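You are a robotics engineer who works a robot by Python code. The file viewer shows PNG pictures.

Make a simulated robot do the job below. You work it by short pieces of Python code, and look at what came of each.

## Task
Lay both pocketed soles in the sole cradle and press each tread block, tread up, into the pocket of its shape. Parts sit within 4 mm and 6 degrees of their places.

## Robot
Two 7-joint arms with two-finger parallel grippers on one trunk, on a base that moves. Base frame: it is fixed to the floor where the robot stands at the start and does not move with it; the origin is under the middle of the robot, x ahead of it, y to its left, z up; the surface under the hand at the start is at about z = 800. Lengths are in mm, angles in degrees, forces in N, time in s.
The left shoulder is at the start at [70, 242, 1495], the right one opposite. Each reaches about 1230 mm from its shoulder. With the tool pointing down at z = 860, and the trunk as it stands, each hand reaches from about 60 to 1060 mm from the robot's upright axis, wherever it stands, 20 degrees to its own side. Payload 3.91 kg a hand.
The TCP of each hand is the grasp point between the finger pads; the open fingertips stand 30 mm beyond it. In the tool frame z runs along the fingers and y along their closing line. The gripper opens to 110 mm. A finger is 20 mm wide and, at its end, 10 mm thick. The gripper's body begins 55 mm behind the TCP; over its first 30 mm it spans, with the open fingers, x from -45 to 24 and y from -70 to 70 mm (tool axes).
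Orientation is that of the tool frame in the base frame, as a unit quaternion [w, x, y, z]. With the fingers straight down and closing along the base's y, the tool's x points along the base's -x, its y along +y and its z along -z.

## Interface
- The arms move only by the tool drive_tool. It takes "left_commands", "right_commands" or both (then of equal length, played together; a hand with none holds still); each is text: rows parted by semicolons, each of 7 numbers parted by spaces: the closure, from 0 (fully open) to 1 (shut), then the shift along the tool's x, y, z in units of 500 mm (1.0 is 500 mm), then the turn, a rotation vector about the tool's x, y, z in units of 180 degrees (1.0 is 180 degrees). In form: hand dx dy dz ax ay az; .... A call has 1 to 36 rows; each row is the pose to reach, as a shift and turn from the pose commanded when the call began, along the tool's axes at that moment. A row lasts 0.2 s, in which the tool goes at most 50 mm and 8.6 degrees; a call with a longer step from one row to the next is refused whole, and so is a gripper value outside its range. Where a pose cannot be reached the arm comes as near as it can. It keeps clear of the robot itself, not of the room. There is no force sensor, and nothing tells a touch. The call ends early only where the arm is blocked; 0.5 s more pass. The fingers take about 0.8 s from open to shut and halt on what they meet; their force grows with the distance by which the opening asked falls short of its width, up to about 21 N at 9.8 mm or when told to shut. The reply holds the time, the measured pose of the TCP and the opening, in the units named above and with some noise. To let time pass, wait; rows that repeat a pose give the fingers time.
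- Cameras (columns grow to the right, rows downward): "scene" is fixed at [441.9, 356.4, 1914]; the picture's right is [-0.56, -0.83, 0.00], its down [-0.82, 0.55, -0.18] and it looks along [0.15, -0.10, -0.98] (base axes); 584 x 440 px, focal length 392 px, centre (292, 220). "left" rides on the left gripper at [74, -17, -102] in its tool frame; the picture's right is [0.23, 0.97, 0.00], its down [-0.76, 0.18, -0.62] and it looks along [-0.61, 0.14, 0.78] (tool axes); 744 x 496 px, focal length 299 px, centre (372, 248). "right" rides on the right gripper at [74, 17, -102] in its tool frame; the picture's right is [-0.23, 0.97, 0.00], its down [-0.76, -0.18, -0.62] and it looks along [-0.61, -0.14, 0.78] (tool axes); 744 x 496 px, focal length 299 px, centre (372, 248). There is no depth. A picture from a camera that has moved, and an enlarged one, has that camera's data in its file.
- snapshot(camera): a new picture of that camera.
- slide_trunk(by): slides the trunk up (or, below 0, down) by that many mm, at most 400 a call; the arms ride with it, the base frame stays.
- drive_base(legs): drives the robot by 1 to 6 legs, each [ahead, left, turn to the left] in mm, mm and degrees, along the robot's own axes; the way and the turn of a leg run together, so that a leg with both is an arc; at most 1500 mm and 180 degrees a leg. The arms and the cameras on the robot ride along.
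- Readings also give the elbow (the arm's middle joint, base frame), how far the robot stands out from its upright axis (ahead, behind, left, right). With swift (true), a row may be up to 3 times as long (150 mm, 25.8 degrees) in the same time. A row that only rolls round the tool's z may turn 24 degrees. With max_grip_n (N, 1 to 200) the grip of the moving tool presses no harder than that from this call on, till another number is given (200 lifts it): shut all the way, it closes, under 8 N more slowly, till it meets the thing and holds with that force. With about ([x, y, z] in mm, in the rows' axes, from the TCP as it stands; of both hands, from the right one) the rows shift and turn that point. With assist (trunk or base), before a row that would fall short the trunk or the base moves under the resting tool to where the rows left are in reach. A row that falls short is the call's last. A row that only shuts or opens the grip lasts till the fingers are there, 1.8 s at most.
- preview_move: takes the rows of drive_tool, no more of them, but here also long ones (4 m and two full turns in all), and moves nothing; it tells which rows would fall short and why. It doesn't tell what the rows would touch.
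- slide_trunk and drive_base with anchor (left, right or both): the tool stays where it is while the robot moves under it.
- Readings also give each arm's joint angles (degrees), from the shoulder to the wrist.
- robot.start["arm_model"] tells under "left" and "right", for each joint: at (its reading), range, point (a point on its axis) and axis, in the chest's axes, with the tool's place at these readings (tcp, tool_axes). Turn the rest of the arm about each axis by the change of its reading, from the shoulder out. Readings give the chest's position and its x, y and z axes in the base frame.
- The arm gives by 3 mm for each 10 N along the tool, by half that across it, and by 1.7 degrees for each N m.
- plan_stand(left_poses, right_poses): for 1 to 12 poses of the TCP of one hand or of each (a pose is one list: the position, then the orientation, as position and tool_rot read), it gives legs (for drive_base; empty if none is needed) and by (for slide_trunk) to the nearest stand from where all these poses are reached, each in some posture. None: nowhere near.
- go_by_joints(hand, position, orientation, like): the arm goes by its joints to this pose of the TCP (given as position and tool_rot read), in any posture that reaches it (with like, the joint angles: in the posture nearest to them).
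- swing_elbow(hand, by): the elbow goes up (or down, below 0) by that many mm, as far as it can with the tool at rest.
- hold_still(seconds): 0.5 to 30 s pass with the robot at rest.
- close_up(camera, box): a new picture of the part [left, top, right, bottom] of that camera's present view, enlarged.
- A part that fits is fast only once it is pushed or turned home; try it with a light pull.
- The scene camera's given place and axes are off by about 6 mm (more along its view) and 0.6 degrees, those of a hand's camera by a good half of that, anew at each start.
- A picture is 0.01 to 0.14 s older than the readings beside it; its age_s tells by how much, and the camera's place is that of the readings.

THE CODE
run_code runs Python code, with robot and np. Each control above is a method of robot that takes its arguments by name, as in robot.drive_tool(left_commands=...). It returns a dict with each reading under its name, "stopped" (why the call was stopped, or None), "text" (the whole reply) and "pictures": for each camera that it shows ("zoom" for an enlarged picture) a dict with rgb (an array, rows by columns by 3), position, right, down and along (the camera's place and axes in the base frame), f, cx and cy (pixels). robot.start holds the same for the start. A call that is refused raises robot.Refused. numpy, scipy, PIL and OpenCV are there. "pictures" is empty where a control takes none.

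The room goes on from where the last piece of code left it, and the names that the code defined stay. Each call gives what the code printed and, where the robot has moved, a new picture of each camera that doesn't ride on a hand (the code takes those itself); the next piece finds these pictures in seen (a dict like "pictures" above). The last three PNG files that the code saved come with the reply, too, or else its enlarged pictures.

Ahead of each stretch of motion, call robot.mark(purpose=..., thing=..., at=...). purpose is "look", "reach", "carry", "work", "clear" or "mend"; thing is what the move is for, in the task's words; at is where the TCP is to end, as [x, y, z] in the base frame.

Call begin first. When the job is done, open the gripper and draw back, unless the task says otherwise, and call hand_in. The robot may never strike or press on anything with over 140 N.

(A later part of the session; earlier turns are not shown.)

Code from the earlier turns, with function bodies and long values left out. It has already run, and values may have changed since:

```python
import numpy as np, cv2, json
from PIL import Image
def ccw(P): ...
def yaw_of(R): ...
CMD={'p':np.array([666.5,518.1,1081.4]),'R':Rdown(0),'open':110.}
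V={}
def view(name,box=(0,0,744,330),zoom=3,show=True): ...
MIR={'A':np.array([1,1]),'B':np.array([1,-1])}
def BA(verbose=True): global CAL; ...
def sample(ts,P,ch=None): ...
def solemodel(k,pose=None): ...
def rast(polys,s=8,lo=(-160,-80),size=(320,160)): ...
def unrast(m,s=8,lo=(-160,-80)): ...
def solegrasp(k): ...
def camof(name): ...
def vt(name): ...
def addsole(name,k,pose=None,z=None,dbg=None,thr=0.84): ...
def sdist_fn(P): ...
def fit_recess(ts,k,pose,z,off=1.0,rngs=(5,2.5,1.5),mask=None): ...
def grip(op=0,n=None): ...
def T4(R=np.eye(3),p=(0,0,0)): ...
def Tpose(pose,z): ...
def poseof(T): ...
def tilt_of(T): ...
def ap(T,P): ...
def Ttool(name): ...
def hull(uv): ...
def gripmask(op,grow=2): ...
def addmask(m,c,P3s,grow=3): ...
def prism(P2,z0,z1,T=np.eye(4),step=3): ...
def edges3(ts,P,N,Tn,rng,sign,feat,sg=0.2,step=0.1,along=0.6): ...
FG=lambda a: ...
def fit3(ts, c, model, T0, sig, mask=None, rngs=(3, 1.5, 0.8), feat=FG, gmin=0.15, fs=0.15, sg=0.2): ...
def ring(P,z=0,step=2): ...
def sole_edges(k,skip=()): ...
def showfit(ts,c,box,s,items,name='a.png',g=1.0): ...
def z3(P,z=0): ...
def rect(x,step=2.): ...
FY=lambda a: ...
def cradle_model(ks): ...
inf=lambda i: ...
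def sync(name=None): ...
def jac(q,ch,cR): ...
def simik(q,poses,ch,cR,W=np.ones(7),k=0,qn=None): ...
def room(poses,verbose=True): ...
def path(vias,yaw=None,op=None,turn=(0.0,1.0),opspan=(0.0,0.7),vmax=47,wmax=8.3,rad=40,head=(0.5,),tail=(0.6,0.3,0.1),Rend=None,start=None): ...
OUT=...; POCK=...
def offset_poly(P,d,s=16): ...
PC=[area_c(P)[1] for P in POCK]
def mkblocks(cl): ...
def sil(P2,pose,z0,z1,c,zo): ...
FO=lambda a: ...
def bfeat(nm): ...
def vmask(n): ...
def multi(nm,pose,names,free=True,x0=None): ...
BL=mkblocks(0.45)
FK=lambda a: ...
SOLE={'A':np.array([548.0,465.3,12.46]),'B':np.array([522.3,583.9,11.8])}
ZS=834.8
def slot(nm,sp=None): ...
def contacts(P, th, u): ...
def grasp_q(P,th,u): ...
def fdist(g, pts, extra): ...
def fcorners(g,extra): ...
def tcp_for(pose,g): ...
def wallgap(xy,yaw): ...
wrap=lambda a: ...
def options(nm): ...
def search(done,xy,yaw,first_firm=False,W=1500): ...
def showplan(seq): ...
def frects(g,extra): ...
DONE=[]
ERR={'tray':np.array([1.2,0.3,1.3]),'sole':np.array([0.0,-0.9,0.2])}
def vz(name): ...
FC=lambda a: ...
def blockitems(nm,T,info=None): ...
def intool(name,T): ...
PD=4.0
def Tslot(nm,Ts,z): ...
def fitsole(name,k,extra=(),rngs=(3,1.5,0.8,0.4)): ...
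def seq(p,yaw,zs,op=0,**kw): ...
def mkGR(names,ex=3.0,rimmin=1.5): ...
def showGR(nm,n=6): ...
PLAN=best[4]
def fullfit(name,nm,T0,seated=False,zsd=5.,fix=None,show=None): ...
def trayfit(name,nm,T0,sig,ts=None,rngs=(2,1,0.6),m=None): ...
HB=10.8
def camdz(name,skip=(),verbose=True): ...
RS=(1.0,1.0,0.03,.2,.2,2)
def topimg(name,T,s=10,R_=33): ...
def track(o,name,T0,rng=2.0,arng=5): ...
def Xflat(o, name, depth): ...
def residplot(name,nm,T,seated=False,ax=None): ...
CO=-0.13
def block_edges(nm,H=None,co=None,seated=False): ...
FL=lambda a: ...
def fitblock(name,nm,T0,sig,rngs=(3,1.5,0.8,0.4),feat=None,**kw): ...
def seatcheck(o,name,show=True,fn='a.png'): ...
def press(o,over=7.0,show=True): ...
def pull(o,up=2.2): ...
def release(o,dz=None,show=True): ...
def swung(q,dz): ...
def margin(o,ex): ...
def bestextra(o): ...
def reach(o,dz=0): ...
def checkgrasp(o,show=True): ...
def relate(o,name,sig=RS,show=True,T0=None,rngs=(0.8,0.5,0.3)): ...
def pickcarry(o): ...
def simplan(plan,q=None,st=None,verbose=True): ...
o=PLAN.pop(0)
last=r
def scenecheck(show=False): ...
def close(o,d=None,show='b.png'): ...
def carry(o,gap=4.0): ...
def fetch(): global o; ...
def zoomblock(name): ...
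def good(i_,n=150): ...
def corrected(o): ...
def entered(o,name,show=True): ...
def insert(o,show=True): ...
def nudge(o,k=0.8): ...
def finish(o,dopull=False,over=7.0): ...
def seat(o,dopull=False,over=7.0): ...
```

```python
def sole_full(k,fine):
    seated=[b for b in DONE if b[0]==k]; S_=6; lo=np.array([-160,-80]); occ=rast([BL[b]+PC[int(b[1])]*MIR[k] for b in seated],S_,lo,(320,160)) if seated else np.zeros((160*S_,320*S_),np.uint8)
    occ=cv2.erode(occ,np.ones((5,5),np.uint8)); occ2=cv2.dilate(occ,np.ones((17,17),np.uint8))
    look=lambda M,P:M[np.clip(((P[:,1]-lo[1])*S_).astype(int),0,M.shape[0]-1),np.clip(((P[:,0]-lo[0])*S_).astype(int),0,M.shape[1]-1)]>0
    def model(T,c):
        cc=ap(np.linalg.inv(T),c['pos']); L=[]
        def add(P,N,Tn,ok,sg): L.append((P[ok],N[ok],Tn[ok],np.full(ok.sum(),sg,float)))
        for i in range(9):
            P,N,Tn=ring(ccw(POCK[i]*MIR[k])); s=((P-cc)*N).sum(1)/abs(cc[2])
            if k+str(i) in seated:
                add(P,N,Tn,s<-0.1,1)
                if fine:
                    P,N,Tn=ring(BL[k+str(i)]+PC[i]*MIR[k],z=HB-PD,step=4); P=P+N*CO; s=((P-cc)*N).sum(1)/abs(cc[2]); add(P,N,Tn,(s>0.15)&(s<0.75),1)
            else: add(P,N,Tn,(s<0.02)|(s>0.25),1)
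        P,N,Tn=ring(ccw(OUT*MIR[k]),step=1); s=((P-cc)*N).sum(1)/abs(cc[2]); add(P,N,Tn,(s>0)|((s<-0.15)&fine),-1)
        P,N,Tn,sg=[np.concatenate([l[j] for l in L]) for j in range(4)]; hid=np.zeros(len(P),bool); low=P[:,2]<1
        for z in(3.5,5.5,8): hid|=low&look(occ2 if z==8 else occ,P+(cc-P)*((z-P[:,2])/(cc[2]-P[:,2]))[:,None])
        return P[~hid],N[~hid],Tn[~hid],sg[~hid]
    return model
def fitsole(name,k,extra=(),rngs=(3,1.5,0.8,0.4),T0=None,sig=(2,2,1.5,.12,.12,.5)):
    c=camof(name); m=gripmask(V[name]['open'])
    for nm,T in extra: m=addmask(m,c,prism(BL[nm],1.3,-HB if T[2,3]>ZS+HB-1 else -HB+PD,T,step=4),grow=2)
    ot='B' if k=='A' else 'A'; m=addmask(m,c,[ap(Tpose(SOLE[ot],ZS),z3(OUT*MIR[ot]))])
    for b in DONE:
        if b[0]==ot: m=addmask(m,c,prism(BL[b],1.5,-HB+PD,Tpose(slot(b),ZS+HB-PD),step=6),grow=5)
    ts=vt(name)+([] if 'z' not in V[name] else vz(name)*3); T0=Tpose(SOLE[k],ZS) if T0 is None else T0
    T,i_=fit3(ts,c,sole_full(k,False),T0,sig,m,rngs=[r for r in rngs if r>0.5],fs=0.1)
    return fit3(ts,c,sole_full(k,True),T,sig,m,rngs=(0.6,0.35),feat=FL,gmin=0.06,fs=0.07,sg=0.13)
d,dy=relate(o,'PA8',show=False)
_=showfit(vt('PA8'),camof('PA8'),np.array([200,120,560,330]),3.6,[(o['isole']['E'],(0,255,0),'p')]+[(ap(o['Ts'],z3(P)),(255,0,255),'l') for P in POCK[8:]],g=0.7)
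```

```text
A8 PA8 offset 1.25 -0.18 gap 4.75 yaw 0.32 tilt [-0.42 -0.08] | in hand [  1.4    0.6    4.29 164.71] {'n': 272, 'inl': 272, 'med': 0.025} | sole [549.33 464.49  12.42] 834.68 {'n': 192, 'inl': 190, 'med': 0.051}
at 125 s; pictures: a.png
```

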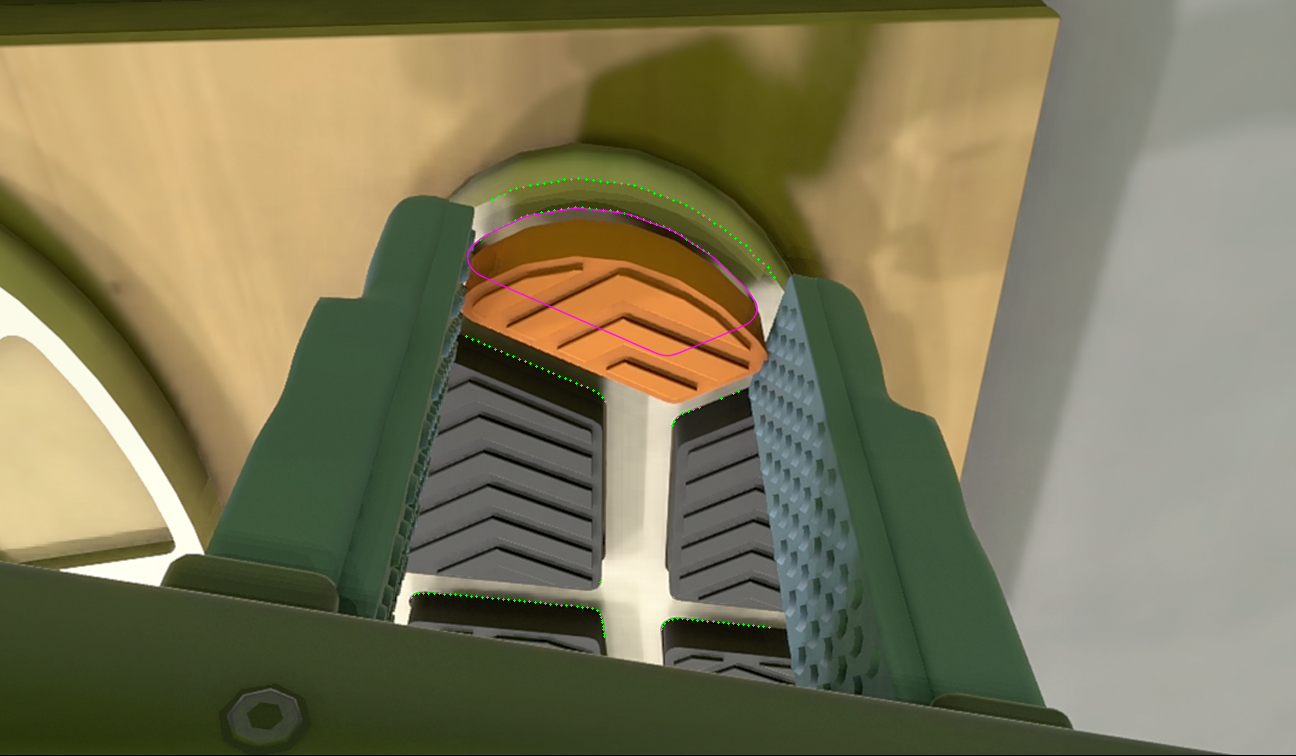

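```python
def relate(o,name,sig=RS,show=True,T0=None,rngs=(0.8,0.5,0.3)):
    nm=o['nm']; Tb,ib=fitblock(name,nm,Ttool(name)@o['X'] if T0 is None else T0,sig,rngs=rngs); Ts,is_=fitsole(name,nm[0],[(nm,Tb)])
    S_=Tslot(nm,Ts,0); bot=ap(Tb,[0,0,-HB]); d=bot-S_[:3,3]; dy=wrap(poseof(Tb)[2]-poseof(Ts)[2]); rel=np.linalg.inv(Ts)@Tb
    print(nm,name,'offset %.2f %.2f gap %.2f yaw %.2f tilt'%(d[0],d[1],d[2],dy),tilt_of(rel).round(2),'| in hand',intool(name,Tb).round(2),inf(ib),'| sole',poseof(Ts).round(2),round(Ts[2,3],2),inf(is_))
    pt=Ttool(name)[:3,3]-S_[:3,3]; o['hist']=[(name,pt,CMD['p'].copy(),CMD['yaw'])]
    o.update(Tb=Tb,Ts=Ts,d=d,dy=dy,name=name,ib=ib,isole=is_)
    if show: showfit(vz(name),camof(name),np.array([290,105,484,273]),3.6,blockitems(nm,Tb,ib)+[(ap(Ts,z3(P*MIR[nm[0]])),(255,0,255),'l') for P in POCK],g=0.7)
    return d,dy
def entered(o,name,show=True):
    nm=o['nm']; view(name,zoom=3,show=False); Tb,ib=fitblock(name,nm,Ttool(name)@np.linalg.inv(Ttool(o['name']))@o['Tb'],(1,1,0.03,.5,.5,2),rngs=(0.8,0.5,0.3),seated=True); Ts,is_=fitsole(name,nm[0],[(nm,Tb)],T0=o['Ts'])
    rel=np.linalg.inv(Tslot(nm,Ts,0))@Tb; bot=ap(rel,[0,0,-HB]); h=o['hist']; pt=Ttool(name)[:3,3]-Tslot(nm,Ts,0)[:3,3]; h.append((name,pt,CMD['p'].copy(),CMD['yaw']))
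    lag=(pt-h[0][1])-(CMD['p']-h[0][2])
    print(nm,'entered: xy',bot[:2].round(2),'depth %.2f yaw %.2f tilt'%(-bot[2],poseof(rel)[2]),tilt_of(rel).round(2),'| in hand',intool(name,Tb).round(2),inf(ib),'| moved minus commanded',lag.round(2),'| sole',poseof(Ts).round(2),round(Ts[2,3],2),inf(is_))
    if show: showfit(vz(name),camof(name),np.array([290,105,484,273]),3.5,[(ap(Tb,z3(BL[nm])),(255,0,0),'l')]+[(ap(Ts,z3(P*MIR[nm[0]])),(255,0,255),'l') for P in POCK],g=0.7)
    o['in']=-bot[2]; o['lag']=lag; o['Tb_in']=Tb; o['Ts_in']=Ts; o['bot']=bot; return -bot[2],lag
def seatcheck(o,name,show=True,fn='a.png'):
    nm=o['nm']
    if 'z' not in V[name]: zoomblock(name)
    DONE.append(nm)
    try: Ts,is_=fitsole(name,nm[0],T0=o['Ts'])
    finally: DONE.pop()
    best=None
    for z0 in(-4,-3,-2):
        Tb,ib=fitblock(name,nm,Tslot(nm,Ts,HB+z0),[.2,.2,1.5,.3,.3,.8],rngs=(0.9,0.5,0.3),seated=True)
        if best is None or ib['inl']-300*ib['med']>best[1]['inl']-300*best[1]['med']: best=(Tb,ib)
    Tb,ib=best; rel=np.linalg.inv(Tslot(nm,Ts,0))@Tb; h=o['hist']; pt=Ttool(name)[:3,3]-Tslot(nm,Ts,0)[:3,3]
    if h[-1][0]!=name: h.append((name,pt,CMD['p'].copy(),CMD['yaw']))
    lag=(pt-h[0][1])-(CMD['p']-h[0][2]); o['lagp']=lag; o['trav']=h[0][1][2]-pt[2]-o['d'][2]; o['tips']=pt[2]-30
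    print(nm,name,'in pocket: xy',rel[:2,3].round(2),'depth %.2f yaw %.2f tilt'%(HB-rel[2,3],poseof(rel)[2]),tilt_of(rel).round(2),'| in hand',intool(name,Tb).round(2),inf(ib),'| sole',poseof(Ts).round(2),round(Ts[2,3],2),inf(is_))
    print('   depth by travel %.2f, give'%o['trav'],lag.round(2),'= %.0f N, tips above sole %.2f'%(lag[2]/0.3,pt[2]-30))
    if show: showfit(vz(name),camof(name),np.array([290,105,484,273]),3.6,[(ap(Tb,z3(BL[nm])),(255,0,0),'l')]+[(ap(Ts,z3(P*MIR[nm[0]])),(255,0,255),'l') for P in POCK],g=0.7,name=fn)
    o['Ts']=Ts; o['seat']=HB-rel[2,3]; o['relseat']=rel; return Tb,Ts
def pull(o,up=2.2):
    nm=o['nm']; p=CMD['p'].copy(); gv=o['lagp'][2]; r=seq(p,CMD['yaw'],[gv*0.55,gv+up*0.4,gv+up]); name='K'+nm; view(name,zoom=3,show=False); zoomblock(name)
    DONE.append(nm)
    try: Ts,is_=fitsole(name,nm[0],T0=o['Ts']@T4(p=(0,0,1)),sig=(2,2,3,.5,.5,.5))
    finally: DONE.pop()
    tips=(Ttool(name)[:3,3]-Tslot(nm,Ts,0)[:3,3])[2]-30; t0=o['tips']
    print('pull: sole z %.2f (was %.2f)'%(Ts[2,3],o['Ts'][2,3]),tilt_of(Ts).round(2),inf(is_),'tips above sole %.2f (pressed %.2f)'%(tips,t0), 'FAST' if tips-t0<0.7 else 'LOOSE?'); return tips-t0
def finish(o,dopull=False,over=7.0):
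    press(o,over=over); assert max(o['seat'],o['trav'])>3.3 and o['seat']>2.9 and o['lagp'][2]>5.5,'press not as expected'
    if dopull or o['tips']<0.3 or min(o['seat'],o['trav'])<3.3:
        assert pull(o)<0.7; release(o,dz=-2.3)
    else: release(o)
d,dy=relate(o,'PA8',show=False)
seat(o); bad=scenecheck()
```

```text
A8 PA8 offset 1.25 -0.18 gap 4.75 yaw 0.32 tilt [-0.42 -0.08] | in hand [  1.4    0.6    4.29 164.71] {'n': 272, 'inl': 272, 'med': 0.025} | sole [549.33 464.49  12.42] 834.68 {'n': 192, 'inl': 190, 'med': 0.051}
t 126.1 rows 4 stopped None | pos [656.6 484.1 870.6] err [-0.2 -2.9  4.3] yaw 176.91 roterr [-0.   -0.11 -0.05] open 42.6 | q [43.8, 74.9, -90.1, 112.3, 57.1, -54.8, -134.8] elbow [361.4, 755.8, 1366.6]
A8 entered: xy [-0.18 -0.64] depth 1.73 yaw -0.38 tilt [-0.53 -0.27] | in hand [  1.39   0.67   4.29 164.91] {'n': 177, 'inl': 177, 'med': 0.012} | moved minus commanded [-0.6  -0.44  1.27] | sole [549.39 463.74  12.4 ] 835.69 {'n': 176, 'inl': 170, 'med': 0.039}
t 126.9 rows 3 stopped None | pos [657.  485.9 868.3] err [ 0.2 -1.5 10. ] yaw 176.79 roterr [ 0.    0.   -0.16] open 42.6 | q [43.7, 74.6, -90.1, 111.7, 57.3, -54.8, -135.2] elbow [366.4, 753.3, 1365.1]
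A8 JA8 in pocket: xy [-0.2   0.02] depth 4.14 yaw -0.17 tilt [-0.22 -0.07] | in hand [  1.25   0.64   4.55 164.98] {'n': 177, 'inl': 177, 'med': 0.016} | sole [549.92 464.94  12.17] 836.0 {'n': 172, 'inl': 172, 'med': 0.064}
   depth by travel 4.41, give [-0.73 -0.25  6.6 ] = 22 N, tips above sole 2.11
t 128.0 rows 3 stopped None | pos [657.5 486.  867.9] err [ 0.7 -1.4  3.5] yaw 176.91 roterr [ 0.    0.   -0.05] open 48.0 | q [43.7, 74.7, -90.1, 111.9, 57.3, -54.8, -135.1] elbow [366.4, 753.3, 1365.1]
A8 LA8 in pocket: xy [-0.06  0.07] depth 3.92 yaw -0.18 tilt [-0.13 -0.08] | in hand [  1.9    0.7    5.01 164.97] {'n': 199, 'inl': 199, 'med': 0.013} | sole [549.56 465.14  12.05] 835.69 {'n': 187, 'inl': 187, 'med': 0.062}
   depth by travel 4.65, give [ 0.08 -0.11  0.25] = 1 N, tips above sole 1.87
tray check: all as mapped
at 128 s; pictures: scene, a.png
```

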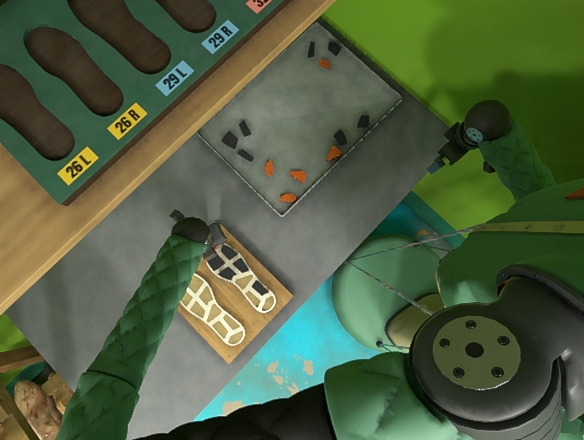

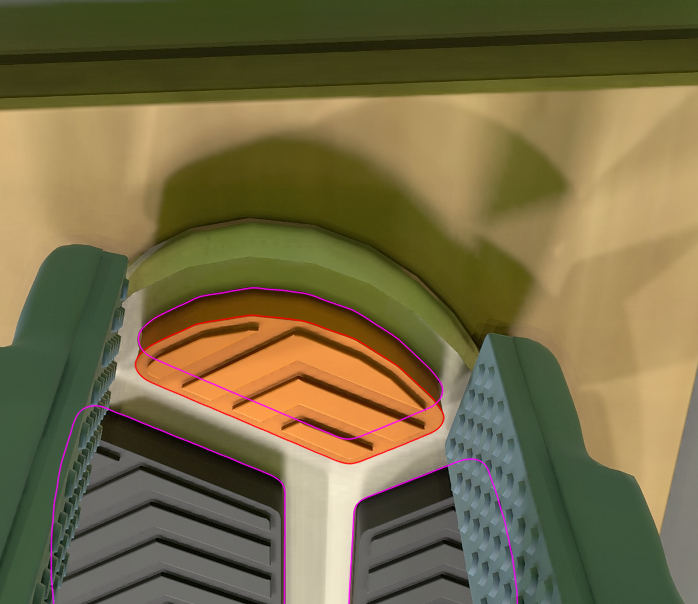

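```python
SOLE['A']=np.array([549.7,464.7,12.35]); fetch()
```

```text
A1 finger room 6.0 mm (opening +6.0 a side)
shelf gap 68 wall gap 12 limit gaps [110.0, 28.0, 57.0, 30.0, 105.0, 36.0, 36.0] end elbow [ 680.  253. 1188.]
t 132.8 rows 22 stopped None | pos [1014.8  -93.6  840.7] err [-0.  -2.   2.3] yaw -141.35 roterr [-0.18 -0.18 -0.01] open 63.2 | q [54.2, 5.6, -79.8, 55.5, 56.4, -74.7, -90.1] elbow [682.4, 258.7, 1183.2]
   cam GA1 [('A1', [0.3, 1.1])] -> dz -0.18 +- 0.57 res 0.04
A1 seen [ 0.19  1.03 -0.01] {'n': 351, 'inl': 350, 'med': 0.032} | off ahead -0.98 left -1.37 depth 3.30 th -0.0 | world [-0.09  1.68 -1.3 ]
t 135.0 rows 2 stopped None | pos [1014.2  -91.7  838.3] err [-0.5 -1.8  1.2] yaw -141.46 roterr [ 0.    0.   -0.12] open 49.9 | q [54.2, 5.7, -79.8, 55.3, 56.5, -74.8, -90.4] elbow [682.4, 258.7, 1183.2]
   cam HA1 [] -> dz 0.00 +- 0.60 res 0.00
A1 held: opening 49.9 (W 51.2) [   3.16   -0.14    5.44 -100.91] (depth 4.60/5.91) turned -0.2 tilt [0.03 0.06] {'n': 307, 'inl': 306, 'med': 0.039}
shelf gap 120 wall gap 12 limit gaps [84.0, 29.0, 68.0, 15.0, 106.0, 32.0, 82.0] end elbow [ 271.  771. 1419.]
t 140.9 rows 25 stopped None | pos [471.3 468.7 873.6] err [-1.3 -1.7  0.7] yaw -88.70 roterr [-0.08 -0.08 -0.14] open 49.9 | q [17.6, 83.7, -79.0, 126.6, 38.0, -50.5, -26.7] elbow [275.0, 777.7, 1406.8]
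A1 PA1 offset 0.01 -1.00 gap 3.86 yaw -0.26 tilt [-0.17  0.18] | in hand [   3.25   -0.04    5.44 -100.84] {'n': 307, 'inl': 306, 'med': 0.031} | sole [549.06 464.51  12.36] 834.45 {'n': 722, 'inl': 722, 'med': 0.033}
at 141 s; pictures: scene, b.png, a.png
```

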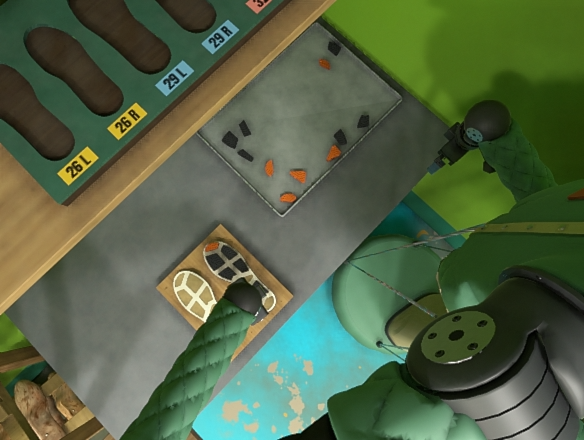

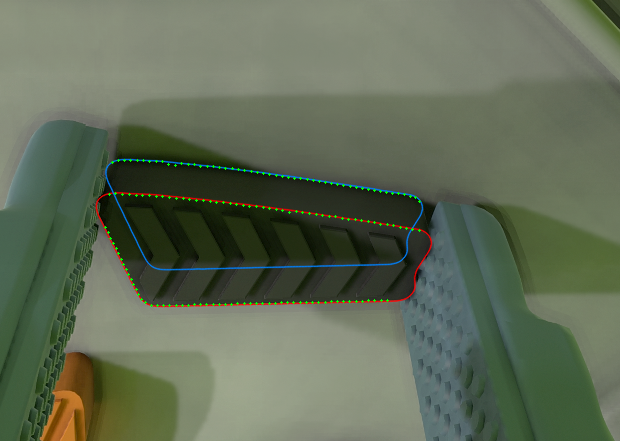

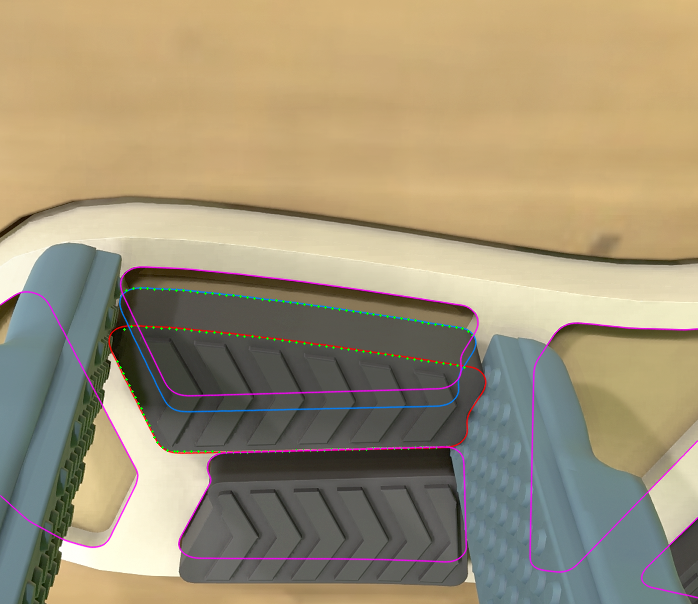

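```python
known={'A7':(1.9,-3.1,5.85,-101.2),'A5':(6.2,0.1,4.85,-3.65),'A4':(1.75,2.35,4.65,-100.3),'A2':(4.7,1.35,5.0,72.2),'A6':(-12,-1.9,6.1,59.8),'A8':(1.3,.6,4.55,164.8),'A1':(3.25,0,5.44,-100.85)}
def Tin(name,a):
    Tt=Ttool(name); T=Tpose([0,0,yaw_of(Tt[:3,:3])-a[3]],0); T[:3,3]=ap(Tt,[-a[0],a[1],30-a[2]]); return T
for nm,a in known.items():
    s=nm+' truth~%.2f:'%a[2]
    for n in('H','P'):
        T,i_=fitblock(n+nm,nm,Tin(n+nm,a),[1,1,2,.1,.1,2],rngs=(0.8,0.5,0.3,0.3)); s+='  %s %.2f (med %.3f)'%(n,intool(n+nm,T)[2],i_['med'])
    print(s)
Image.fromarray(np.zeros((8,8,3),np.uint8)).save('a.png')
```

```text
A7 truth~5.85:  H 5.74 (med 0.015)  P 5.78 (med 0.020)
A5 truth~4.85:  H 5.16 (med 0.028)  P 4.98 (med 0.025)
A4 truth~4.65:  H 4.68 (med 0.018)  P 4.57 (med 0.019)
A2 truth~5.00:  H 4.80 (med 0.037)  P 4.85 (med 0.019)
A6 truth~6.10:  H 5.86 (med 0.022)  P 5.94 (med 0.022)
A8 truth~4.55:  H 4.67 (med 0.024)  P 4.59 (med 0.028)
A1 truth~5.44:  H 5.35 (med 0.034)  P 6.11 (med 0.022)
at 141 s; pictures: a.png
```

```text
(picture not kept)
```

```python
RS=(1.0,1.0,0.6,.2,.2,2)
_rel=relate
def relate(o,name,sig=None,**kw): return _rel(o,name,sig=sig or RS,rngs=(0.8,0.5,0.3,0.3),**kw)
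d,dy=relate(o,'PA1',show=False)
seat(o); bad=scenecheck()
```

```text
A1 PA1 offset 0.03 -0.69 gap 4.43 yaw -0.27 tilt [-0.11  0.15] | in hand [   2.93   -0.01    6.01 -100.83] {'n': 306, 'inl': 306, 'med': 0.018} | sole [549.06 464.51  12.36] 834.45 {'n': 722, 'inl': 722, 'med': 0.033}
t 142.0 rows 4 stopped None | pos [473.1 468.7 865.6] err [ 0.5 -2.1  0.1] yaw -88.22 roterr [0.   0.   0.07] open 49.9 | q [17.4, 83.1, -79.0, 125.7, 37.9, -50.1, -26.3] elbow [276.6, 775.0, 1403.0]
A1 entered: xy [0.47 0.35] depth 2.94 yaw 0.17 tilt [0.08 0.95] | in hand [   2.86   -0.09    6.01 -100.77] {'n': 204, 'inl': 204, 'med': 0.019} | moved minus commanded [0.52 0.57 0.06] | sole [550.11 463.84  12.34] 833.99 {'n': 697, 'inl': 696, 'med': 0.031}
t 142.9 rows 3 stopped None | pos [471.1 468.8 864.8] err [-1.2 -1.7  7.3] yaw -88.22 roterr [0.08 0.08 0.07] open 50.3 | q [17.3, 82.9, -79.0, 125.3, 38.0, -50.1, -26.5] elbow [279.2, 774.0, 1402.2]
A1 JA1 in pocket: xy [-0.01 -0.35] depth 4.24 yaw 0.28 tilt [0.02 0.55] | in hand [   3.26   -0.19    6.07 -100.9 ] {'n': 205, 'inl': 205, 'med': 0.033} | sole [548.82 463.93  12.33] 834.32 {'n': 745, 'inl': 745, 'med': 0.032}
   depth by travel 4.30, give [0.5  0.59 6.7 ] = 22 N, tips above sole 0.49
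t 143.8 rows 3 stopped None | pos [471.6 469.2 864.8] err [-0.7 -1.3  1.1] yaw -88.22 roterr [-0.    0.16  0.07] open 55.8 | q [17.3, 83.0, -78.9, 125.5, 38.0, -50.2, -26.4] elbow [279.2, 774.0, 1402.2]
A1 LA1 in pocket: xy [ 0.   -0.26] depth 4.07 yaw 0.30 tilt [-0.02  0.66] | in hand [   3.35   -0.37    6.29 -100.89] {'n': 247, 'inl': 246, 'med': 0.04} | sole [548.94 464.46  12.29] 834.2 {'n': 764, 'inl': 763, 'med': 0.032}
   depth by travel 4.35, give [0.73 0.81 0.45] = 1 N, tips above sole 0.44
tray check: all as mapped
at 144 s; pictures: scene, a.png
```

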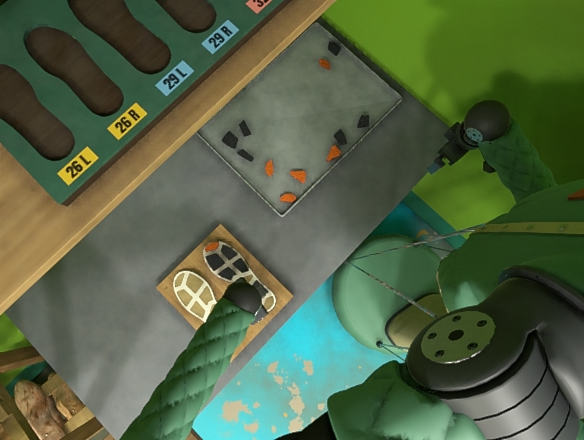

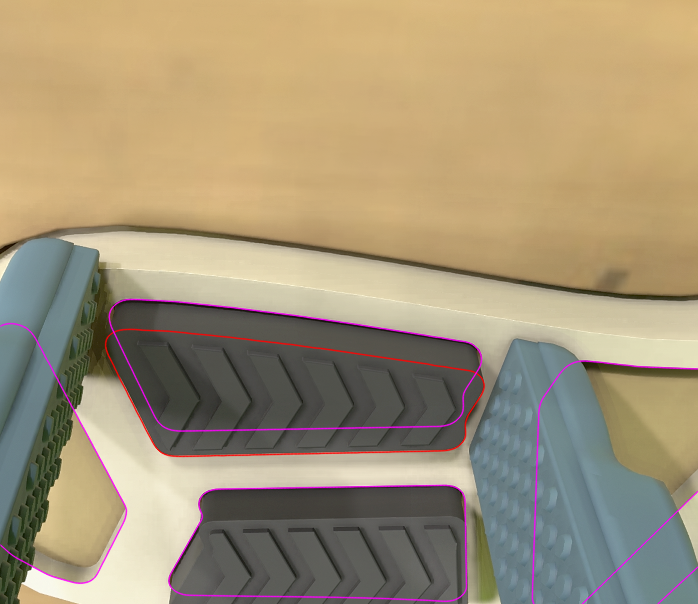

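```python
GD=4.3
def pickcarry(o):
    T,a=checkgrasp(o,show=False); e=o['e']; assert good(o['ig'],200) and abs(o['eth'])<2.5,'block not as expected'
    d=o['ew'].copy()
    if o.get('dz',0)==0:
        ERR['tray']=ERR['tray']-0.4*o['ew']
        need=abs(e[0])>(1.5 if o['g']['stab']<3 or o['g']['need']>2 else 2.4) or abs(e[1])>1.8 or not(-1.2<e[2]<1.2); d*=0.6
    else: need=True; d[2]+=0.9
    T,i_=close(o,d=d if need else None)
    assert abs(last['left_opening']-o['g']['W'])<3 and good(i_,120),'grip not as expected'
    T,i_=fitblock('H'+o['nm'],o['nm'],T,[1,1,0.6,.15,.15,2],rngs=(0.5,0.3,0.3)); o['X']=np.linalg.inv(Ttool('H'+o['nm']))@T
    carry(o); d,dy=relate(o,'P'+o['nm'])
    if good(o['ib'],100) and good(o['isole'],150): ERR['sole']=ERR['sole']+0.3*(d-[0,0,4])
fetch()
```

```text
A3 finger room 6.0 mm (opening +6.0 a side)
shelf gap 167 wall gap 270 limit gaps [84.0, 63.0, 68.0, 15.0, 119.0, 30.0, 144.0] end elbow [ 444.  584. 1134.]
t 147.2 rows 15 stopped None | pos [703.  165.  839.6] err [-0.4 -0.7  1.6] yaw -44.31 roterr [-0.06  0.15 -0.02] open 59.5 | q [29.0, 43.2, -70.0, 110.2, 41.8, -81.2, 18.4] elbow [453.3, 585.3, 1135.5]
   cam GA3 [('B1', [1.8, 0.4]), ('A3', [0.9, -0.1]), ('A0', [1.2, 0.3])] -> dz 0.65 +- 0.28 res 0.08
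A3 seen [ 0.52  0.   -0.11] {'n': 344, 'inl': 344, 'med': 0.027} | off ahead 1.86 left -0.39 depth 5.33 th -0.0 | world [ 1.06 -1.58  1.03]
t 148.3 rows 1 stopped None | pos [702.9 164.8 839.3] err [-0.5 -0.9  1.3] yaw -44.41 roterr [ 0.04  0.11 -0.13] open 46.1 | q [29.0, 43.1, -70.0, 110.2, 41.6, -81.3, 18.5] elbow [454.8, 589.6, 1135.2]
   cam HA3 [('B1', [1.7, 0.6]), ('A0', [1.2, 0.5])] -> dz 0.53 +- 0.39 res 0.07
A3 held: opening 46.1 (W 47.5) [ -4.19  -4.91   5.54 178.05] (depth 5.33/5.57) turned -0.1 tilt [0.01 0.01] {'n': 304, 'inl': 304, 'med': 0.019}
shelf gap 128 wall gap 270 limit gaps [95.0, 65.0, 55.0, 17.0, 117.0, 31.0, 62.0] end elbow [ 303.  767. 1397.]
t 153.4 rows 23 stopped None | pos [522.  455.4 873.3] err [-0.2 -2.2  0.9] yaw -169.44 roterr [-0.09 -0.24  0.19] open 46.1 | q [33.3, 80.6, -90.3, 124.3, 42.8, -52.8, -108.8] elbow [309.8, 769.4, 1391.0]
A3 PA3 offset 0.13 -0.26 gap 3.85 yaw 0.11 tilt [-0.43 -0.09] | in hand [ -4.44  -5.11   5.97 178.11] {'n': 304, 'inl': 304, 'med': 0.051} | sole [549.53 463.71  12.23] 834.63 {'n': 456, 'inl': 456, 'med': 0.028}
at 153 s; pictures: scene, b.png, a.png
```

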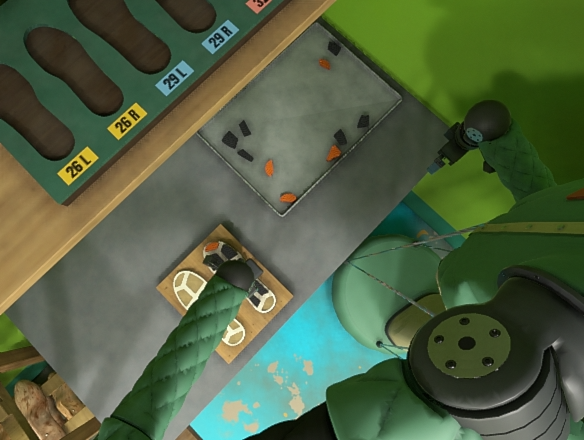

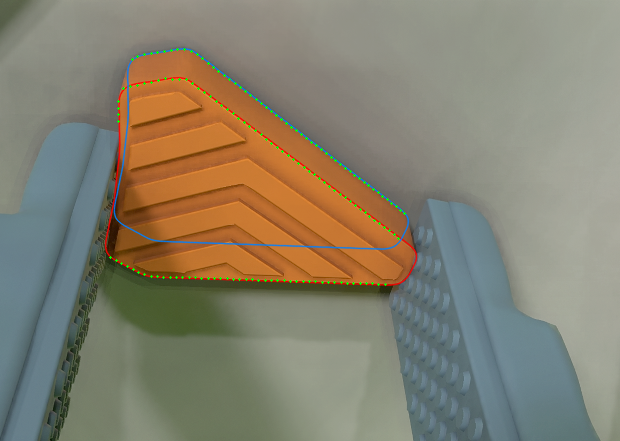

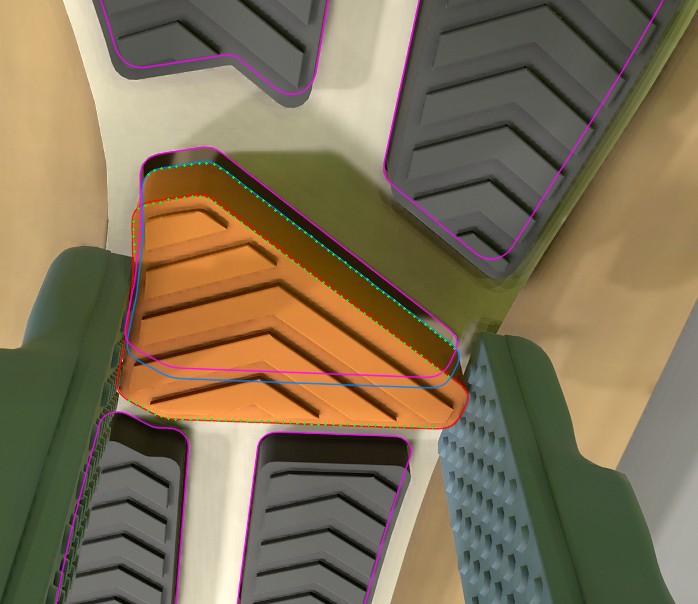

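```python
seat(o); bad=scenecheck()
```

```text
t 154.3 rows 4 stopped None | pos [523.3 456.3 867.5] err [ 1.2 -1.4  2. ] yaw -169.44 roterr [-0.21 -0.25  0.3 ] open 46.1 | q [33.1, 80.2, -90.4, 123.8, 42.6, -52.4, -108.8] elbow [312.2, 769.7, 1389.2]
A3 entered: xy [ 0.39 -0.41] depth 1.04 yaw 0.20 tilt [-0.76 -0.1 ] | in hand [ -4.43  -5.18   5.97 178.01] {'n': 197, 'inl': 197, 'med': 0.014} | moved minus commanded [ 0.4  -0.28  1.96] | sole [550.07 464.81  12.21] 833.88 {'n': 435, 'inl': 435, 'med': 0.033}
t 155.2 rows 3 stopped None | pos [522.6 456.5 864.8] err [ 0.8 -1.4  7.3] yaw -169.44 roterr [-0.09 -0.24  0.3 ] open 46.1 | q [32.9, 80.0, -90.4, 123.3, 42.6, -52.1, -108.9] elbow [310.6, 771.5, 1384.2]
A3 JA3 in pocket: xy [-0.2   0.04] depth 4.09 yaw 0.27 tilt [-0.18 -0.02] | in hand [ -4.28  -5.16   5.71 177.93] {'n': 197, 'inl': 197, 'med': 0.01} | sole [549.99 464.7   12.26] 833.82 {'n': 444, 'inl': 444, 'med': 0.034}
   depth by travel 3.85, give [ 0.31 -0.17  7.15] = 24 N, tips above sole 0.98
t 156.3 rows 3 stopped None | pos [521.6 457.2 865.6] err [-0.2 -0.7  1.4] yaw -169.90 roterr [-0.1  -0.12 -0.16] open 51.1 | q [32.9, 80.1, -90.4, 123.5, 42.5, -52.1, -109.4] elbow [307.8, 771.0, 1385.3]
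A3 LA3 in pocket: xy [-0.27  0.01] depth 4.23 yaw 0.22 tilt [-0.2  -0.09] | in hand [ -4.68  -3.98   5.94 177.41] {'n': 214, 'inl': 214, 'med': 0.013} | sole [549.66 463.97  12.42] 834.74 {'n': 449, 'inl': 449, 'med': 0.033}
   depth by travel 4.19, give [-0.41  0.98  0.15] = 1 N, tips above sole 0.63
tray check: all as mapped
at 156 s; pictures: scene, a.png
```

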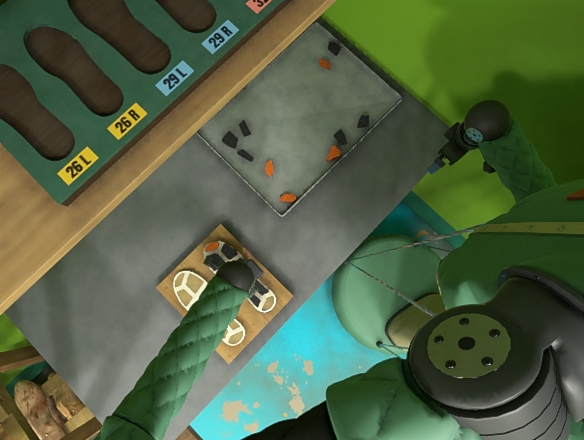

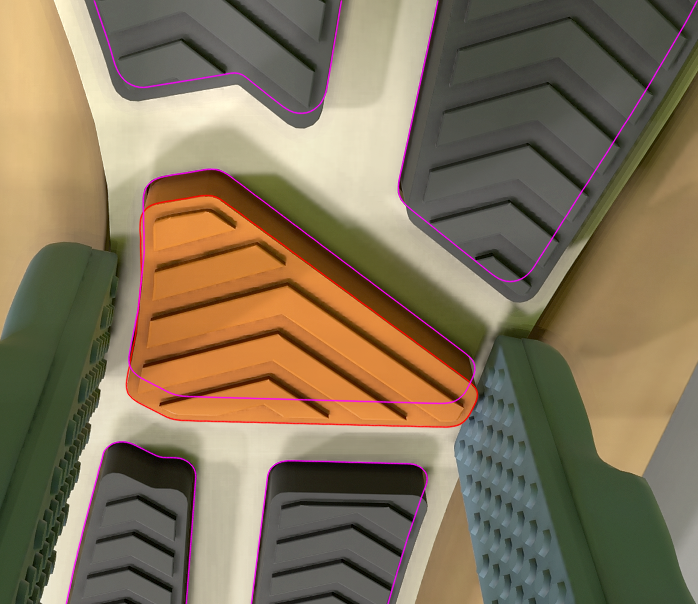

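```python
fetch()
```

```text
A0 finger room 6.0 mm (opening +6.0 a side)
shelf gap 108 wall gap 202 limit gaps [100.0, 66.0, 57.0, 18.0, 111.0, 39.0, 62.0] end elbow [ 495.  613. 1201.]
t 159.5 rows 14 stopped None | pos [762.2 221.4 838.6] err [-0.3 -1.8  0.2] yaw -128.56 roterr [-0.   -0.26  0.11] open 59.3 | q [41.5, 47.4, -81.3, 104.8, 50.1, -72.4, -67.3] elbow [506.0, 618.9, 1204.8]
   cam GA0 [('B1', [0.5, 0.2]), ('A0', [0.6, 0.6])] -> dz -0.24 +- 0.36 res 0.15
A0 seen [ 0.5   0.51 -0.01] {'n': 324, 'inl': 324, 'med': 0.045} | off ahead -0.40 left -0.12 depth 5.21 th 0.0 | world [0.15 0.39 0.91]
t 160.6 rows 1 stopped None | pos [763.2 221.4 839.9] err [ 0.7 -1.8  1.5] yaw -128.56 roterr [-0.16 -0.2   0.11] open 46.0 | q [41.5, 47.5, -81.2, 104.8, 50.5, -72.3, -67.6] elbow [505.7, 615.5, 1208.3]
   cam HA0 [('B1', [1.0, -0.7])] -> dz 0.15 +- 0.59 res 0.04
A0 held: opening 46.0 (W 47.5) [-3.09 -0.82  4.81  6.99] (depth 5.21/4.46) turned 0.0 tilt [ 0.02 -0.06] {'n': 299, 'inl': 299, 'med': 0.029}
shelf gap 118 wall gap 202 limit gaps [69.0, 62.0, 66.0, 12.0, 111.0, 38.0, 88.0] end elbow [ 254.  773. 1398.]
t 165.9 rows 25 stopped None | pos [441.7 440.7 874.6] err [ 0.4 -1.4  0.7] yaw 19.23 roterr [ 0.02 -0.11 -0.12] open 46.0 | q [1.0, 82.3, -64.7, 129.8, 32.8, -53.2, 84.6] elbow [258.4, 773.6, 1389.2]
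A0 PA0 offset -0.69 -0.11 gap 3.82 yaw 0.07 tilt [-0.17 -0.45] | in hand [-3.1  -0.79  4.89  6.84] {'n': 299, 'inl': 299, 'med': 0.017} | sole [550.84 463.59  12.29] 834.87 {'n': 259, 'inl': 259, 'med': 0.028}
at 166 s; pictures: scene, b.png, a.png
```

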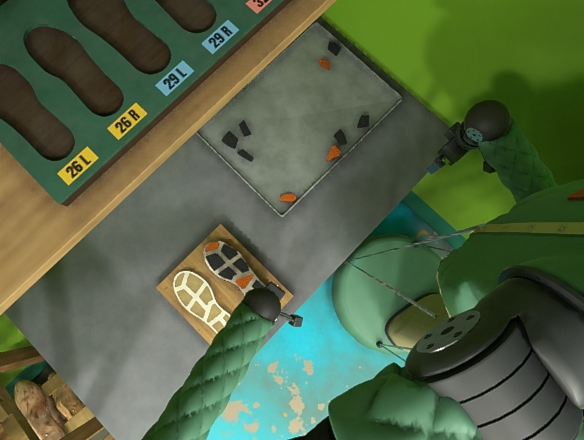

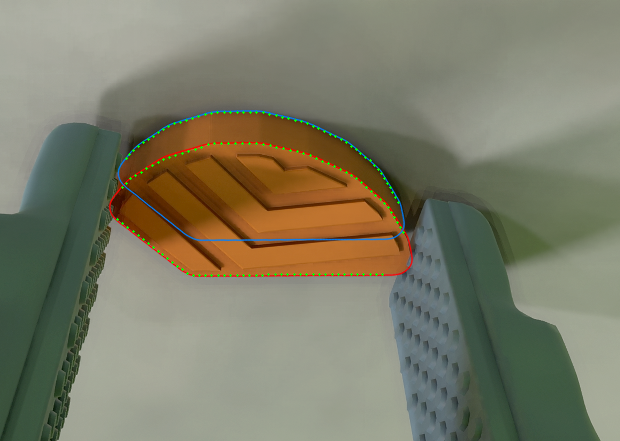

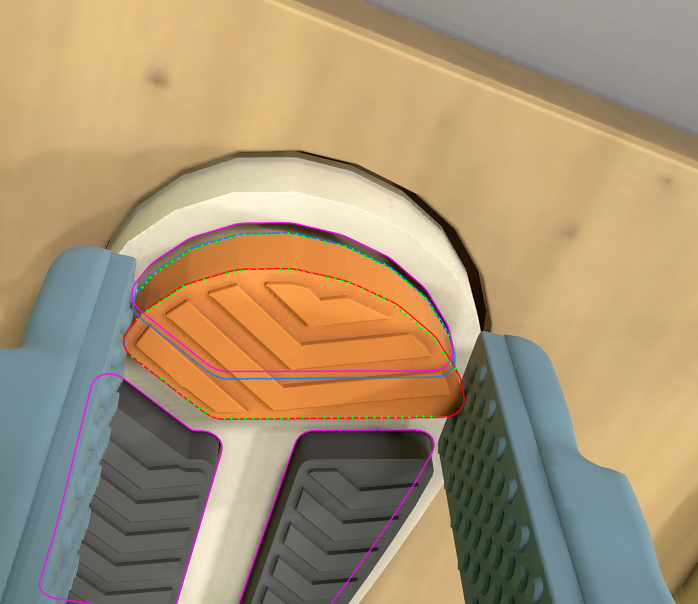

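```python
seat(o); bad=scenecheck(); showplan(PLAN); _=simplan(PLAN); print([round(bestextra(x)[1],1) for x in PLAN])
for nm in('B1','B2','B6','B8'): showGR(nm)
```

```text
t 167.2 rows 4 stopped None | pos [441.1 441.  867.9] err [-0.6 -1.1  0.8] yaw 19.23 roterr [ 0.02 -0.11 -0.05] open 46.0 | q [0.9, 81.7, -64.8, 129.0, 32.5, -53.1, 84.4] elbow [256.6, 769.6, 1385.0]
A0 entered: xy [-0.12 -0.15] depth 3.26 yaw -0.10 tilt [-0.1  -0.39] | in hand [-3.06 -0.82  4.88  7.02] {'n': 194, 'inl': 194, 'med': 0.026} | moved minus commanded [ 0.23 -0.14 -0.26] | sole [549.86 464.02  12.28] 835.29 {'n': 161, 'inl': 161, 'med': 0.035}
t 167.9 rows 3 stopped None | pos [441.5 439.  866.1] err [-0.2 -3.2  7. ] yaw 19.23 roterr [ 0.04 -0.23 -0.05] open 46.0 | q [0.9, 81.5, -64.7, 128.7, 32.6, -53.1, 84.2] elbow [259.3, 768.0, 1379.9]
A0 JA0 in pocket: xy [0.12 0.03] depth 4.12 yaw -0.03 tilt [-0.01 -0.05] | in hand [-3.08 -0.84  5.01  6.94] {'n': 194, 'inl': 194, 'med': 0.02} | sole [550.15 462.26  12.32] 834.39 {'n': 229, 'inl': 229, 'med': 0.023}
   depth by travel 4.24, give [ 0.41 -0.11  6.76] = 23 N, tips above sole 1.68
t 169.0 rows 3 stopped None | pos [442.5 439.4 866.3] err [ 0.8 -2.8  1. ] yaw 19.23 roterr [-0.09 -0.13 -0.05] open 51.0 | q [0.9, 81.5, -64.7, 128.8, 32.8, -53.2, 84.2] elbow [259.3, 768.0, 1379.9]
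A0 LA0 in pocket: xy [0.13 0.03] depth 4.06 yaw -0.16 tilt [-0.03 -0.  ] | in hand [-3.58 -0.78  5.54  7.13] {'n': 210, 'inl': 210, 'med': 0.019} | sole [550.52 462.71  12.3 ] 835.19 {'n': 246, 'inl': 246, 'med': 0.029}
   depth by travel 4.72, give [0.93 0.02 0.02] = 0 N, tips above sole 1.20
tray check: all as mapped
B0 th  70 u  -4 W 22.9 need 0.0 stab 5.1 xc 2.7 rim 5 yaw 53 -> -98 wall 301
B1 th   0 u  -1 W 19.7 need 4.8 stab 3.1 xc -9.3 rim 28 yaw -160 -> 12 wall 102
B7 th  65 u   3 W 47.0 need 0.0 stab 6.9 xc 2.7 rim 8 yaw 65 -> -103 wall 162
B8 th 119 u   3 W 18.7 need 0.0 stab 11.1 xc 3.0 rim 53 yaw -151 -> -49 wall 48
B6 th  64 u   4 W 56.8 need 0.0 stab 2.0 xc 4.4 rim 29 yaw -106 -> 76 wall 65
B2 th  65 u   3 W 49.6 need 0.0 stab 2.0 xc -1.8 rim 55 yaw 60 -> -103 wall 60
B5 th  69 u -10 W 49.1 need 0.0 stab 1.7 xc -3.4 rim 9 yaw -95 -> 81 wall 14
B4 th  46 u  -8 W 50.7 need 0.0 stab 1.8 xc -1.4 rim 27 yaw 13 -> -122 wall 115
B3 th   2 u  -6 W 47.5 need 0.0 stab 8.0 xc -3.5 rim 7 yaw -173 -> -166 wall 255
B0 | elbow [360, 621, 1130] gap 12 (j4) shelf 223 | elbow [241, 784, 1477] gap 15 (j4) shelf 193
B1 | elbow [503, 601, 1194] gap 18 (j4) shelf 121 | elbow [247, 783, 1458] gap 19 (j4) shelf 126
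B7 | elbow [429, 397, 1015] gap 14 (j6) shelf 232 | elbow [272, 779, 1431] gap 15 (j6) shelf 165
B8 | elbow [659, 286, 1165] gap 29 (j4) shelf 122 | elbow [279, 772, 1392] gap 31 (j6) shelf 132
B6 | elbow [520, 569, 1174] gap 35 (j4) shelf 134 | elbow [237, 767, 1361] gap 31 (j4) shelf 142
B2 | elbow [490, 492, 1091] gap 24 (j6) shelf 236 | elbow [245, 784, 1476] gap 22 (j4) shelf 180
B5 | elbow [639, 211, 1140] gap 19 (j4) shelf 166 | elbow [40, 648, 1192] gap 18 (j6) shelf 166
B4 | elbow [437, 314, 999] gap 10 (j6) shelf 363 | elbow [267, 778, 1422] gap 12 (j6) shelf 185
B3 | elbow [512, 506, 1114] gap 20 (j4) shelf 171 | elbow [253, 782, 1456] gap 17 (j4) shelf 159
[np.float64(3.8), np.float64(6.0), np.float64(5.4), np.float64(6.0), np.float64(0.7), np.float64(6.0), np.float64(6.0), np.float64(6.0), np.float64(3.8)]
B1
   th 101 u  -3 W 51.2 need 0.0 stab 5.7 xc -3.1 rim 27.7 cost 0.0 ['B0', 'B3'] ['B6']
   th 101 u  -9 W 51.2 need 3.6 stab 3.8 xc -3.1 rim 22.0 cost 3.0 ['B0', 'B3'] []
   th 106 u  -7 W 51.4 need 0.0 stab 1.5 xc -1.3 rim 21.2 cost 4.0 ['B3'] []
   th   0 u  -1 W 19.7 need 4.8 stab 3.1 xc -9.3 rim 28.2 cost 6.7 ['B2'] []
   th  70 u   7 W 46.8 need 2.6 stab -2.1 xc 3.2 rim 42.1 cost 8.2 ['B0', 'B3'] []
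   th  70 u  -1 W 46.9 need 3.2 stab -2.6 xc 2.9 rim 34.3 cost 8.8 ['B0'] []
B2
   th 108 u   5 W 46.1 need 0.0 stab 5.2 xc 1.2 rim 54.2 cost 0.1 ['B0', 'B3'] []
   th 178 u  10 W 22.2 need 0.0 stab 7.6 xc 4.0 rim 63.1 cost 0.6 ['B1'] []
   th  80 u   8 W 48.2 need 0.0 stab 5.8 xc 4.5 rim 53.1 cost 0.7 ['B0', 'B3'] []
   th  65 u   3 W 49.6 need 0.0 stab 2.0 xc -1.8 rim 54.9 cost 3.5 ['B3'] []
   th 112 u  -8 W 46.3 need 0.0 stab 1.9 xc -0.4 rim 54.5 cost 4.8 ['B1', 'B3'] []
   th 115 u   6 W 46.2 need 0.0 stab 0.1 xc -0.5 rim 52.5 cost 5.6 ['B0'] []
B6
   th 120 u -12 W 46.0 need 0.0 stab 5.4 xc -7.7 rim 16.0 cost 2.0 ['B8'] []
   th   5 u  -1 W 38.4 need 3.0 stab 5.1 xc -8.0 rim 20.2 cost 3.7 ['B7'] []
   th  64 u   4 W 56.8 need 0.0 stab 2.0 xc 4.4 rim 29.0 cost 3.9 ['B4'] ['B1']
   th  64 u  10 W 56.8 need 0.0 stab 2.0 xc 4.4 rim 34.3 cost 4.2 ['B7', 'B8'] ['B1']
   th  63 u  -3 W 56.8 need 0.0 stab 1.4 xc 4.2 rim 22.3 cost 5.5 ['B4'] []
   th 145 u   1 W 49.1 need 0.8 stab -0.7 xc 1.2 rim 16.4 cost 6.0 ['B7', 'B8'] []
B8
   th 119 u   3 W 18.7 need 0.0 stab 11.1 xc 3.0 rim 53.5 cost 0.0 ['B6'] []
   th  15 u  -1 W 43.5 need 0.0 stab 1.8 xc -1.0 rim 67.1 cost 3.6 ['B7'] []
   th  15 u   1 W 43.5 need 0.0 stab 1.8 xc -1.0 rim 65.1 cost 3.6 [] []
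at 169 s; pictures: scene, a.png
```

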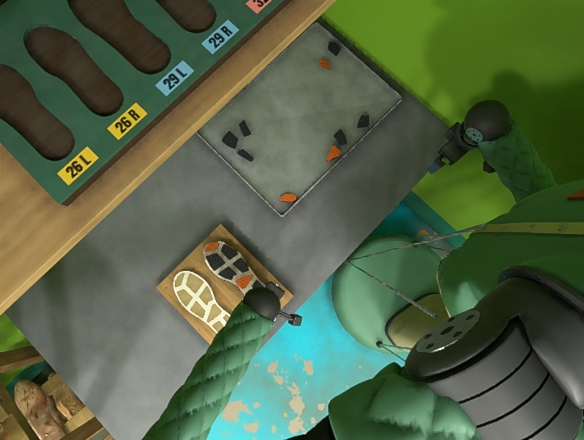

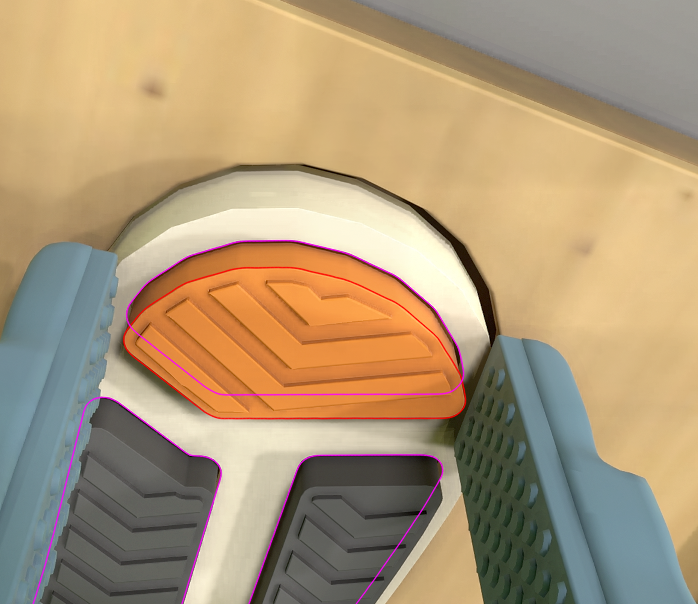

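```python
SOLE['A']=np.array([549.9,463.9,12.35]); SOLE['B']=np.array([523.2,583.4,11.85]); fetch()
```

```text
B0 finger room 3.8 mm (opening +4.0 a side)
shelf gap 201 wall gap 301 limit gaps [67.0, 64.0, 82.0, 12.0, 122.0, 30.0, 63.0] end elbow [ 362.  625. 1135.]
t 172.3 rows 14 stopped None | pos [662.9 232.4 849.6] err [ 1.3 -0.3  1.3] yaw 51.85 roterr [-0.26 -0.25  0.09] open 30.8 | q [18.1, 49.3, -59.4, 115.9, 39.7, -81.4, 109.5] elbow [376.8, 632.2, 1142.5]
   cam GB0 [('B0', [1.7, 0.7])] -> dz 0.19 +- 0.58 res 0.06
B0 seen [1.64 0.6  0.05] {'n': 269, 'inl': 269, 'med': 0.04} | off ahead -0.75 left -0.18 depth -5.07 th -0.0 | world [-0.3  -0.75 -9.37]
t 173.9 rows 4 stopped None | pos [661.1 230.4 842. ] err [-0.2 -1.5  2.2] yaw 51.70 roterr [ 0.2  -0.41 -0.06] open 21.3 | q [17.8, 48.8, -59.7, 115.1, 38.7, -81.1, 109.5] elbow [374.0, 624.8, 1138.9]
   cam HB0 [] -> dz 0.00 +- 0.60 res 0.00
B0 held: opening 21.3 (W 22.9) [  -2.58    1.07    2.83 -109.54] (depth 3.40/2.38) turned -0.5 tilt [ 0.01 -0.05] {'n': 210, 'inl': 207, 'med': 0.044}
shelf gap 166 wall gap 301 limit gaps [80.0, 52.0, 64.0, 15.0, 120.0, 32.0, 63.0] end elbow [ 241.  782. 1486.]
t 179.4 rows 26 stopped None | pos [410.7 557.  876.7] err [-0.  -2.   1.8] yaw -98.11 roterr [-0.25 -0.06  0.01] open 21.3 | q [11.1, 92.6, -80.0, 124.2, 36.2, -37.2, -38.0] elbow [249.2, 781.6, 1484.1]
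B0 PB0 offset -0.16 -0.25 gap 4.94 yaw 0.06 tilt [-0.36 -0.13] | in hand [  -3.05    1.04    3.89 -110.17] {'n': 208, 'inl': 208, 'med': 0.019} | sole [523.75 582.94  11.81] 834.77 {'n': 1093, 'inl': 1093, 'med': 0.02}
at 179 s; pictures: scene, b.png, a.png
```

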